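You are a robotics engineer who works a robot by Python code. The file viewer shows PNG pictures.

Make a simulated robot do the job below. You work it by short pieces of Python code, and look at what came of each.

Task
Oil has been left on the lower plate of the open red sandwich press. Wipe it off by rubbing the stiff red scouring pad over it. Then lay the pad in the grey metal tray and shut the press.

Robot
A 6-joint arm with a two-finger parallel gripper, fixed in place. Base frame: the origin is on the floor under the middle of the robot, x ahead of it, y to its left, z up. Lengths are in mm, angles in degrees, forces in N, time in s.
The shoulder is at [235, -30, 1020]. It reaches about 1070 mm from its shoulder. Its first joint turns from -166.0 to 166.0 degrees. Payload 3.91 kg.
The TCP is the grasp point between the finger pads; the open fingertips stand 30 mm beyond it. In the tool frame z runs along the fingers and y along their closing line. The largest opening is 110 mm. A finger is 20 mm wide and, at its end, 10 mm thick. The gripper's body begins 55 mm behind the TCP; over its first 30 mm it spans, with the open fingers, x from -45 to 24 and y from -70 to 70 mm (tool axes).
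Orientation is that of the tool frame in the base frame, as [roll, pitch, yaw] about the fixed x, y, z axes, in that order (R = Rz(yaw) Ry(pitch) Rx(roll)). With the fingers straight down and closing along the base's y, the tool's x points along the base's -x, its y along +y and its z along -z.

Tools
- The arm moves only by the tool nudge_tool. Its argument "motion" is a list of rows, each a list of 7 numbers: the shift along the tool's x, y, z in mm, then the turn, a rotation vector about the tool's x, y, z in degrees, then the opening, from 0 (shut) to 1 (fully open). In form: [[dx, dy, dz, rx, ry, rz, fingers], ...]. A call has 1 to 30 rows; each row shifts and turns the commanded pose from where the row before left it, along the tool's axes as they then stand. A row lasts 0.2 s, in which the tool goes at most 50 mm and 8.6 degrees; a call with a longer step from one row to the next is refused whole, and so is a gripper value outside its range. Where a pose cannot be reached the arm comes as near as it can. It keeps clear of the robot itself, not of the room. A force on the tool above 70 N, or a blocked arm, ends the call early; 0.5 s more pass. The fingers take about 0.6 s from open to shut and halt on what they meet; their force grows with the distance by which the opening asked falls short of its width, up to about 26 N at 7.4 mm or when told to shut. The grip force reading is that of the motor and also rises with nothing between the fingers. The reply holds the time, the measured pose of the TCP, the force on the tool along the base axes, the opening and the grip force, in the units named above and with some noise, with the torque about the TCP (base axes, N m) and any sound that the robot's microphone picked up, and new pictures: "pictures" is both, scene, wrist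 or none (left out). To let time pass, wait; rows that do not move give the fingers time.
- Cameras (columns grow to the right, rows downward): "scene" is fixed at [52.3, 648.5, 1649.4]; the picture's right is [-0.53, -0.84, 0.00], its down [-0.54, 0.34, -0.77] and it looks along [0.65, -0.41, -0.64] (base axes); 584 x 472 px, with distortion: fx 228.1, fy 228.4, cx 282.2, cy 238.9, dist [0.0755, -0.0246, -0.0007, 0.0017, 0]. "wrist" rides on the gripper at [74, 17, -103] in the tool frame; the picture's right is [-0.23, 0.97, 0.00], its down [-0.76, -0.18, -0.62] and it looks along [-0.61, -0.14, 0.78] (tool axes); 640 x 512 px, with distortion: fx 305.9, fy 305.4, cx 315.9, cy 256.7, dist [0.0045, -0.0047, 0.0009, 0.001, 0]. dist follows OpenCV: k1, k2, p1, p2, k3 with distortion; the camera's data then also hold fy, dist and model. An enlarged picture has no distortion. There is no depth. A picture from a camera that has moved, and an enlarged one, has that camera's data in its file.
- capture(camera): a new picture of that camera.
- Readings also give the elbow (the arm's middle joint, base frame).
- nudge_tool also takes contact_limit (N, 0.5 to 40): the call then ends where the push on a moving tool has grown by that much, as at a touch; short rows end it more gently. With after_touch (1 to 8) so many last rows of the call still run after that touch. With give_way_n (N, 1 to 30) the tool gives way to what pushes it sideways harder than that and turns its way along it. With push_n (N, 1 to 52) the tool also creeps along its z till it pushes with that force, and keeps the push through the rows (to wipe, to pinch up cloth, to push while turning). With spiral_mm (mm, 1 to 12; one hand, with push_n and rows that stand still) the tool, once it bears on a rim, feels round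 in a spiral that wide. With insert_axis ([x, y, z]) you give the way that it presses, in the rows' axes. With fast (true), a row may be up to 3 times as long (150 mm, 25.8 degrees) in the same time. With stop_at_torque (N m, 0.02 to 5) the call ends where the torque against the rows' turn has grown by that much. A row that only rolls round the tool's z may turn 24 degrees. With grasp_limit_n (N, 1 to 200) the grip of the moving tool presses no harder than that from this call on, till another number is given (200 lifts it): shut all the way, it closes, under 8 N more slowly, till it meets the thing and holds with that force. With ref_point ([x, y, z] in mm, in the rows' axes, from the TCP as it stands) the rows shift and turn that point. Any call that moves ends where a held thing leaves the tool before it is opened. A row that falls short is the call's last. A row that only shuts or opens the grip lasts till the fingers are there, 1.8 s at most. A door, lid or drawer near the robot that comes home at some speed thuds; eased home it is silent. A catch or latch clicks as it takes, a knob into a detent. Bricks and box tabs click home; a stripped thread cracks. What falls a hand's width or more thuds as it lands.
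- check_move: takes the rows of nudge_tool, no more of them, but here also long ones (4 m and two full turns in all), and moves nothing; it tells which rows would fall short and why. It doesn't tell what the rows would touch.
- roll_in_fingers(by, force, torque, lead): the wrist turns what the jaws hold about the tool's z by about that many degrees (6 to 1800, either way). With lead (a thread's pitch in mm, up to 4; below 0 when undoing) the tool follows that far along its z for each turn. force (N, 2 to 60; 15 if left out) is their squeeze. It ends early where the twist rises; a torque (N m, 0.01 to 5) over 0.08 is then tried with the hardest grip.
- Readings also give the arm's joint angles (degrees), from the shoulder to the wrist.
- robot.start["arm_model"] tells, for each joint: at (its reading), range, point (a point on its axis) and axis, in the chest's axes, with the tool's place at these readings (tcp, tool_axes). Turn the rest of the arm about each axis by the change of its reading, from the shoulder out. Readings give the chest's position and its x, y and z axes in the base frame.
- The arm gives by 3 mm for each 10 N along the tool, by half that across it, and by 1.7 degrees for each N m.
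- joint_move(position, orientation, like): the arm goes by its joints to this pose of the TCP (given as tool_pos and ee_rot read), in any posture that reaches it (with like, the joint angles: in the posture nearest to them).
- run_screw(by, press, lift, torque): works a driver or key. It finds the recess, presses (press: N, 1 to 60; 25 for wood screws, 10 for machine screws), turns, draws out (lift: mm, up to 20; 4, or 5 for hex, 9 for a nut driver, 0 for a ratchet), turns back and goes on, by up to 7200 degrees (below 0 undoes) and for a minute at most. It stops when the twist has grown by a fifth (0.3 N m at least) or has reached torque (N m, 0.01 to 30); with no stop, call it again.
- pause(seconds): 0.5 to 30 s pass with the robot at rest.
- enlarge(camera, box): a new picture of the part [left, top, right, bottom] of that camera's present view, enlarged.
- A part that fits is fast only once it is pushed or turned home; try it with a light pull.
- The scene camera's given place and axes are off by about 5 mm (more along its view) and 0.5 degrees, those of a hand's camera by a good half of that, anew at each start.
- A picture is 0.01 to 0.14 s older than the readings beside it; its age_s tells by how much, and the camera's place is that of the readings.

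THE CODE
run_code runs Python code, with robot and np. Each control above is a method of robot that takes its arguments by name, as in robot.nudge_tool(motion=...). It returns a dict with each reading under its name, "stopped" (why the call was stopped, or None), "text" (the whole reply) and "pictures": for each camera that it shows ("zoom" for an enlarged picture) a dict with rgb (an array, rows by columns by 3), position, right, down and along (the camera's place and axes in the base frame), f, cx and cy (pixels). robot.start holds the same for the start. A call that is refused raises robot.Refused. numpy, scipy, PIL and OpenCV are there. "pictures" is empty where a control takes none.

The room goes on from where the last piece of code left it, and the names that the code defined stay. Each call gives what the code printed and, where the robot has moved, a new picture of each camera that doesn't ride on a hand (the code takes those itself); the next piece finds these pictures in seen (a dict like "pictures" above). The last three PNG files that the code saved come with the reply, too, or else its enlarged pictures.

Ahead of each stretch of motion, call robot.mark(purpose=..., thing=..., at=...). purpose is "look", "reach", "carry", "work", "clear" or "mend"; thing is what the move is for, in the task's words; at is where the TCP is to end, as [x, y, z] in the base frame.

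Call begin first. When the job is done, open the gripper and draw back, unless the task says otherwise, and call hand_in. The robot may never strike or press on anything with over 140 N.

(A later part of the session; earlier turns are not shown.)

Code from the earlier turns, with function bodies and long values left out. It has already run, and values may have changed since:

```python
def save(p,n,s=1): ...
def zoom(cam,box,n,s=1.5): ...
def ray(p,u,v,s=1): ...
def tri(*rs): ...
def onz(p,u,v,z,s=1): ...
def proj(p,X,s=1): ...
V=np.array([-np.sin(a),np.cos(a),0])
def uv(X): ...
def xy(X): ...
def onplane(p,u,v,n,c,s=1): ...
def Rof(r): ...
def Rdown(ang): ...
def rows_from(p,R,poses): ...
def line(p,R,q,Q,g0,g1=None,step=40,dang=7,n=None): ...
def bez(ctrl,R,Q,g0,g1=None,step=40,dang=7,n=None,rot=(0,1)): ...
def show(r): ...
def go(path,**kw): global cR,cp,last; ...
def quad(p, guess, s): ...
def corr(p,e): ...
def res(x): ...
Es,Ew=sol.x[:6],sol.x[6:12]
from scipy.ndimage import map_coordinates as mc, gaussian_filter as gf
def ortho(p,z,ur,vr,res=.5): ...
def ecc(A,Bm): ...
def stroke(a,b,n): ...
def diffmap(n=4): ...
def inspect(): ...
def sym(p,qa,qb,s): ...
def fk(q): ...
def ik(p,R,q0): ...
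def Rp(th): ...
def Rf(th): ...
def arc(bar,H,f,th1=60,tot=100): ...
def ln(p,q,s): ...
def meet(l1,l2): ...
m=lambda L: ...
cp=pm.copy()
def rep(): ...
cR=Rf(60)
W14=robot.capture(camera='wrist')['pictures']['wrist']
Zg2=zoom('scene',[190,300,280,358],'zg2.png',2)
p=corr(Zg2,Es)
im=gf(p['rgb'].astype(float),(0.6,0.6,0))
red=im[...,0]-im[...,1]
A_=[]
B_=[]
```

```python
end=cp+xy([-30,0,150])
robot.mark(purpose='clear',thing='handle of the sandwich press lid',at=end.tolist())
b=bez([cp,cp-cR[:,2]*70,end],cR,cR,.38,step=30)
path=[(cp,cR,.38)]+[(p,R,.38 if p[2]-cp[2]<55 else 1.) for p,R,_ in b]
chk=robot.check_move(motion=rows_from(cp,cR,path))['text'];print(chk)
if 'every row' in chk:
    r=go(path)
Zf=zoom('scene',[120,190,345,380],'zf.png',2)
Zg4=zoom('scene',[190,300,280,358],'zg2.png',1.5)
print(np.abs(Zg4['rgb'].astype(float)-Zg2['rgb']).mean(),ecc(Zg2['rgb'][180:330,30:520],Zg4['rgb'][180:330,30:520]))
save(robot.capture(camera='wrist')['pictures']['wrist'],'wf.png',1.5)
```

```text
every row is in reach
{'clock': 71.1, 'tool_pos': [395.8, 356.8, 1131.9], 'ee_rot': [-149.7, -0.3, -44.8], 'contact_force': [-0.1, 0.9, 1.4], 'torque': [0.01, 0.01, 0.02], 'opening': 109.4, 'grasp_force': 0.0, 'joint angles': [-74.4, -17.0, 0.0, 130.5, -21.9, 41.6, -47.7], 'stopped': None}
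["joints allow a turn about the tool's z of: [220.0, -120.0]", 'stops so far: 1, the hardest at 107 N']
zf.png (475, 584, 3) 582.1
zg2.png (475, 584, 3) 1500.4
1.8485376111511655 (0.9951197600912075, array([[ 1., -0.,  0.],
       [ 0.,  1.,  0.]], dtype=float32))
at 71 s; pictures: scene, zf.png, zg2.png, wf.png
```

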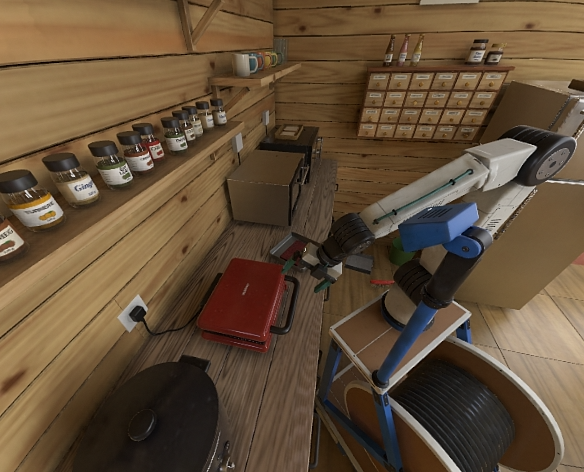

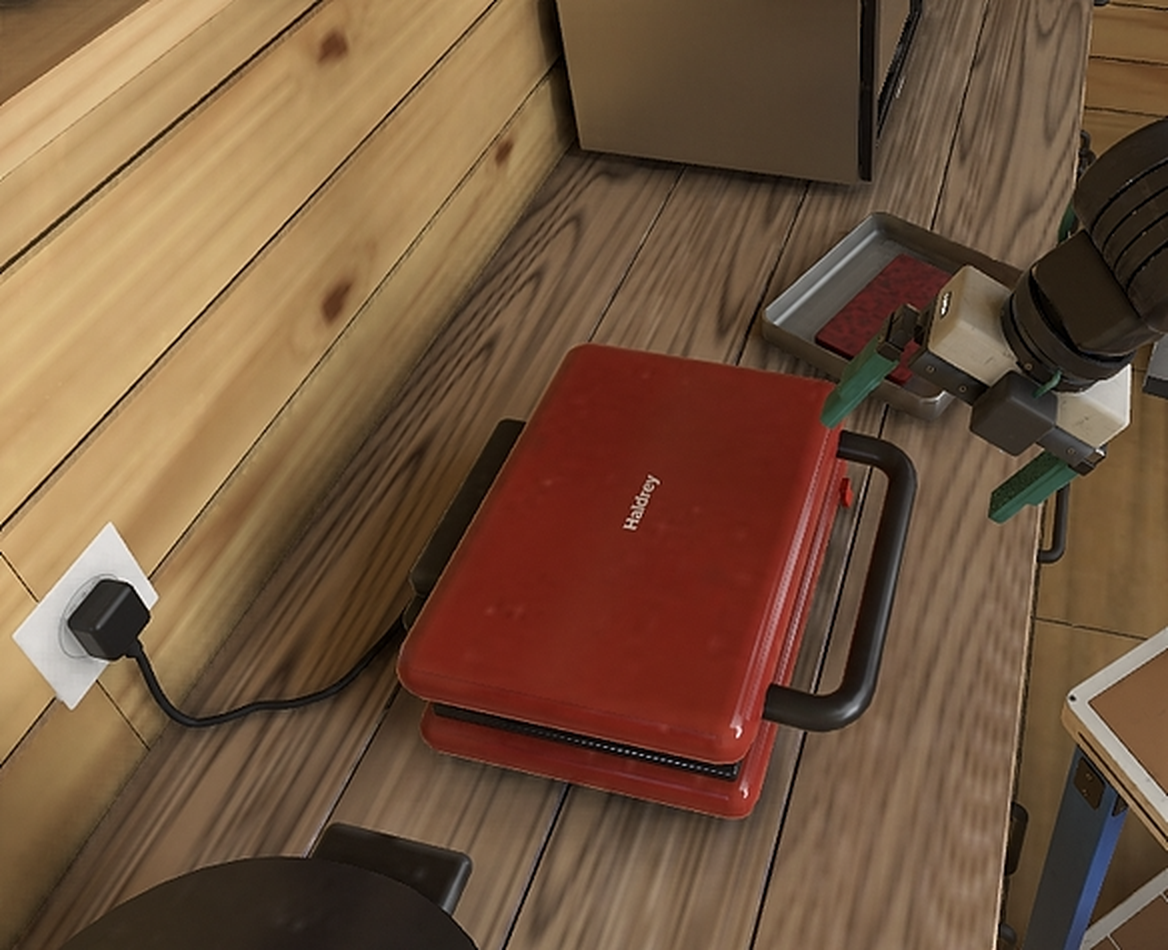

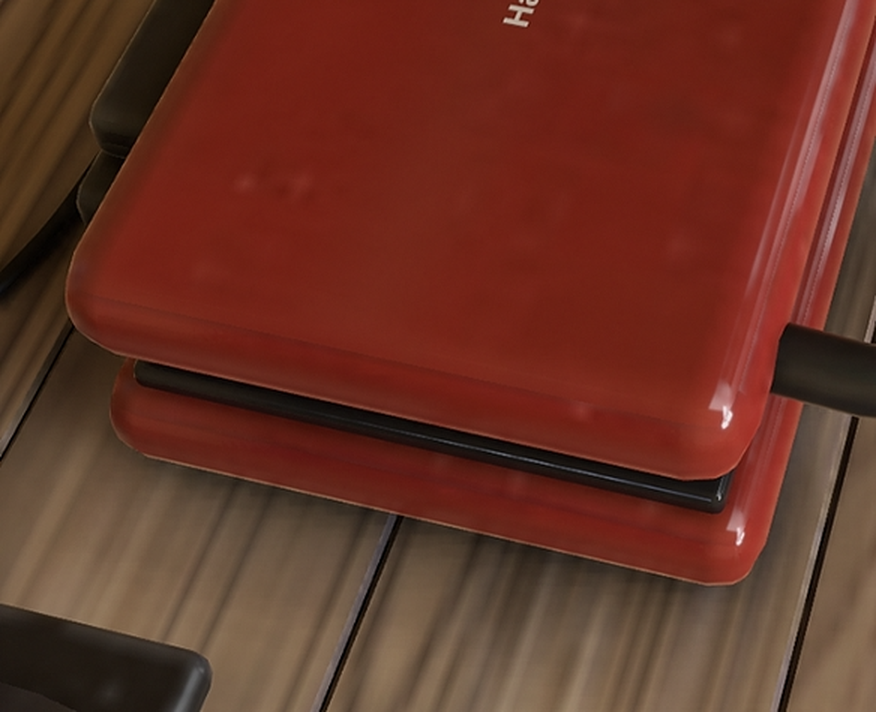

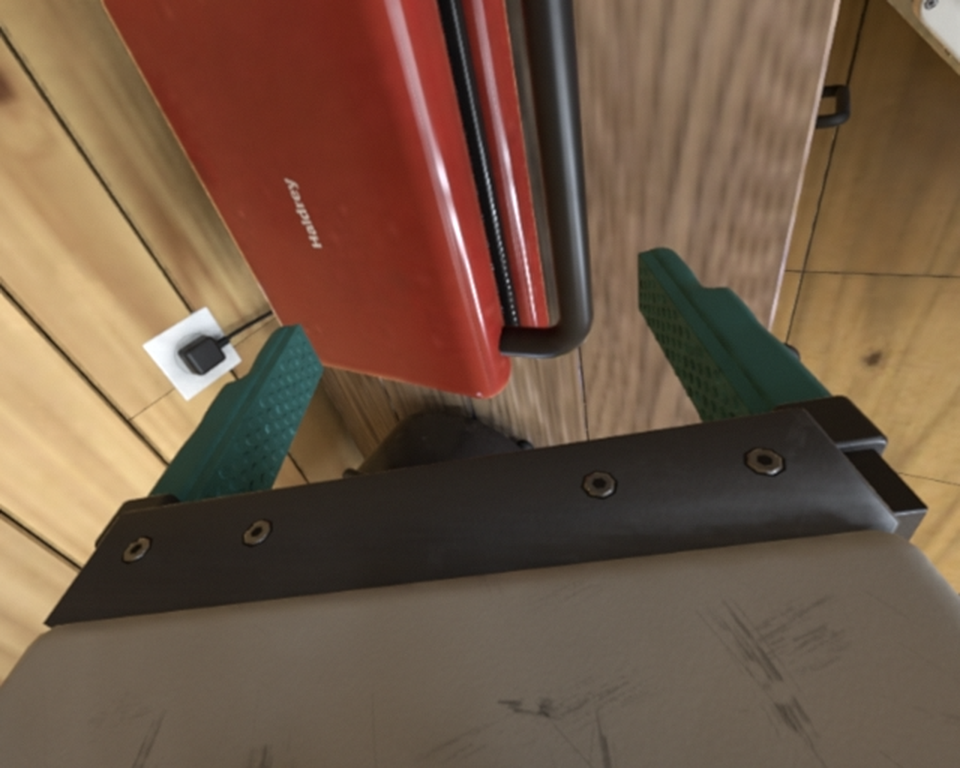

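Request:
hand_in()

```text
Handed in.
```

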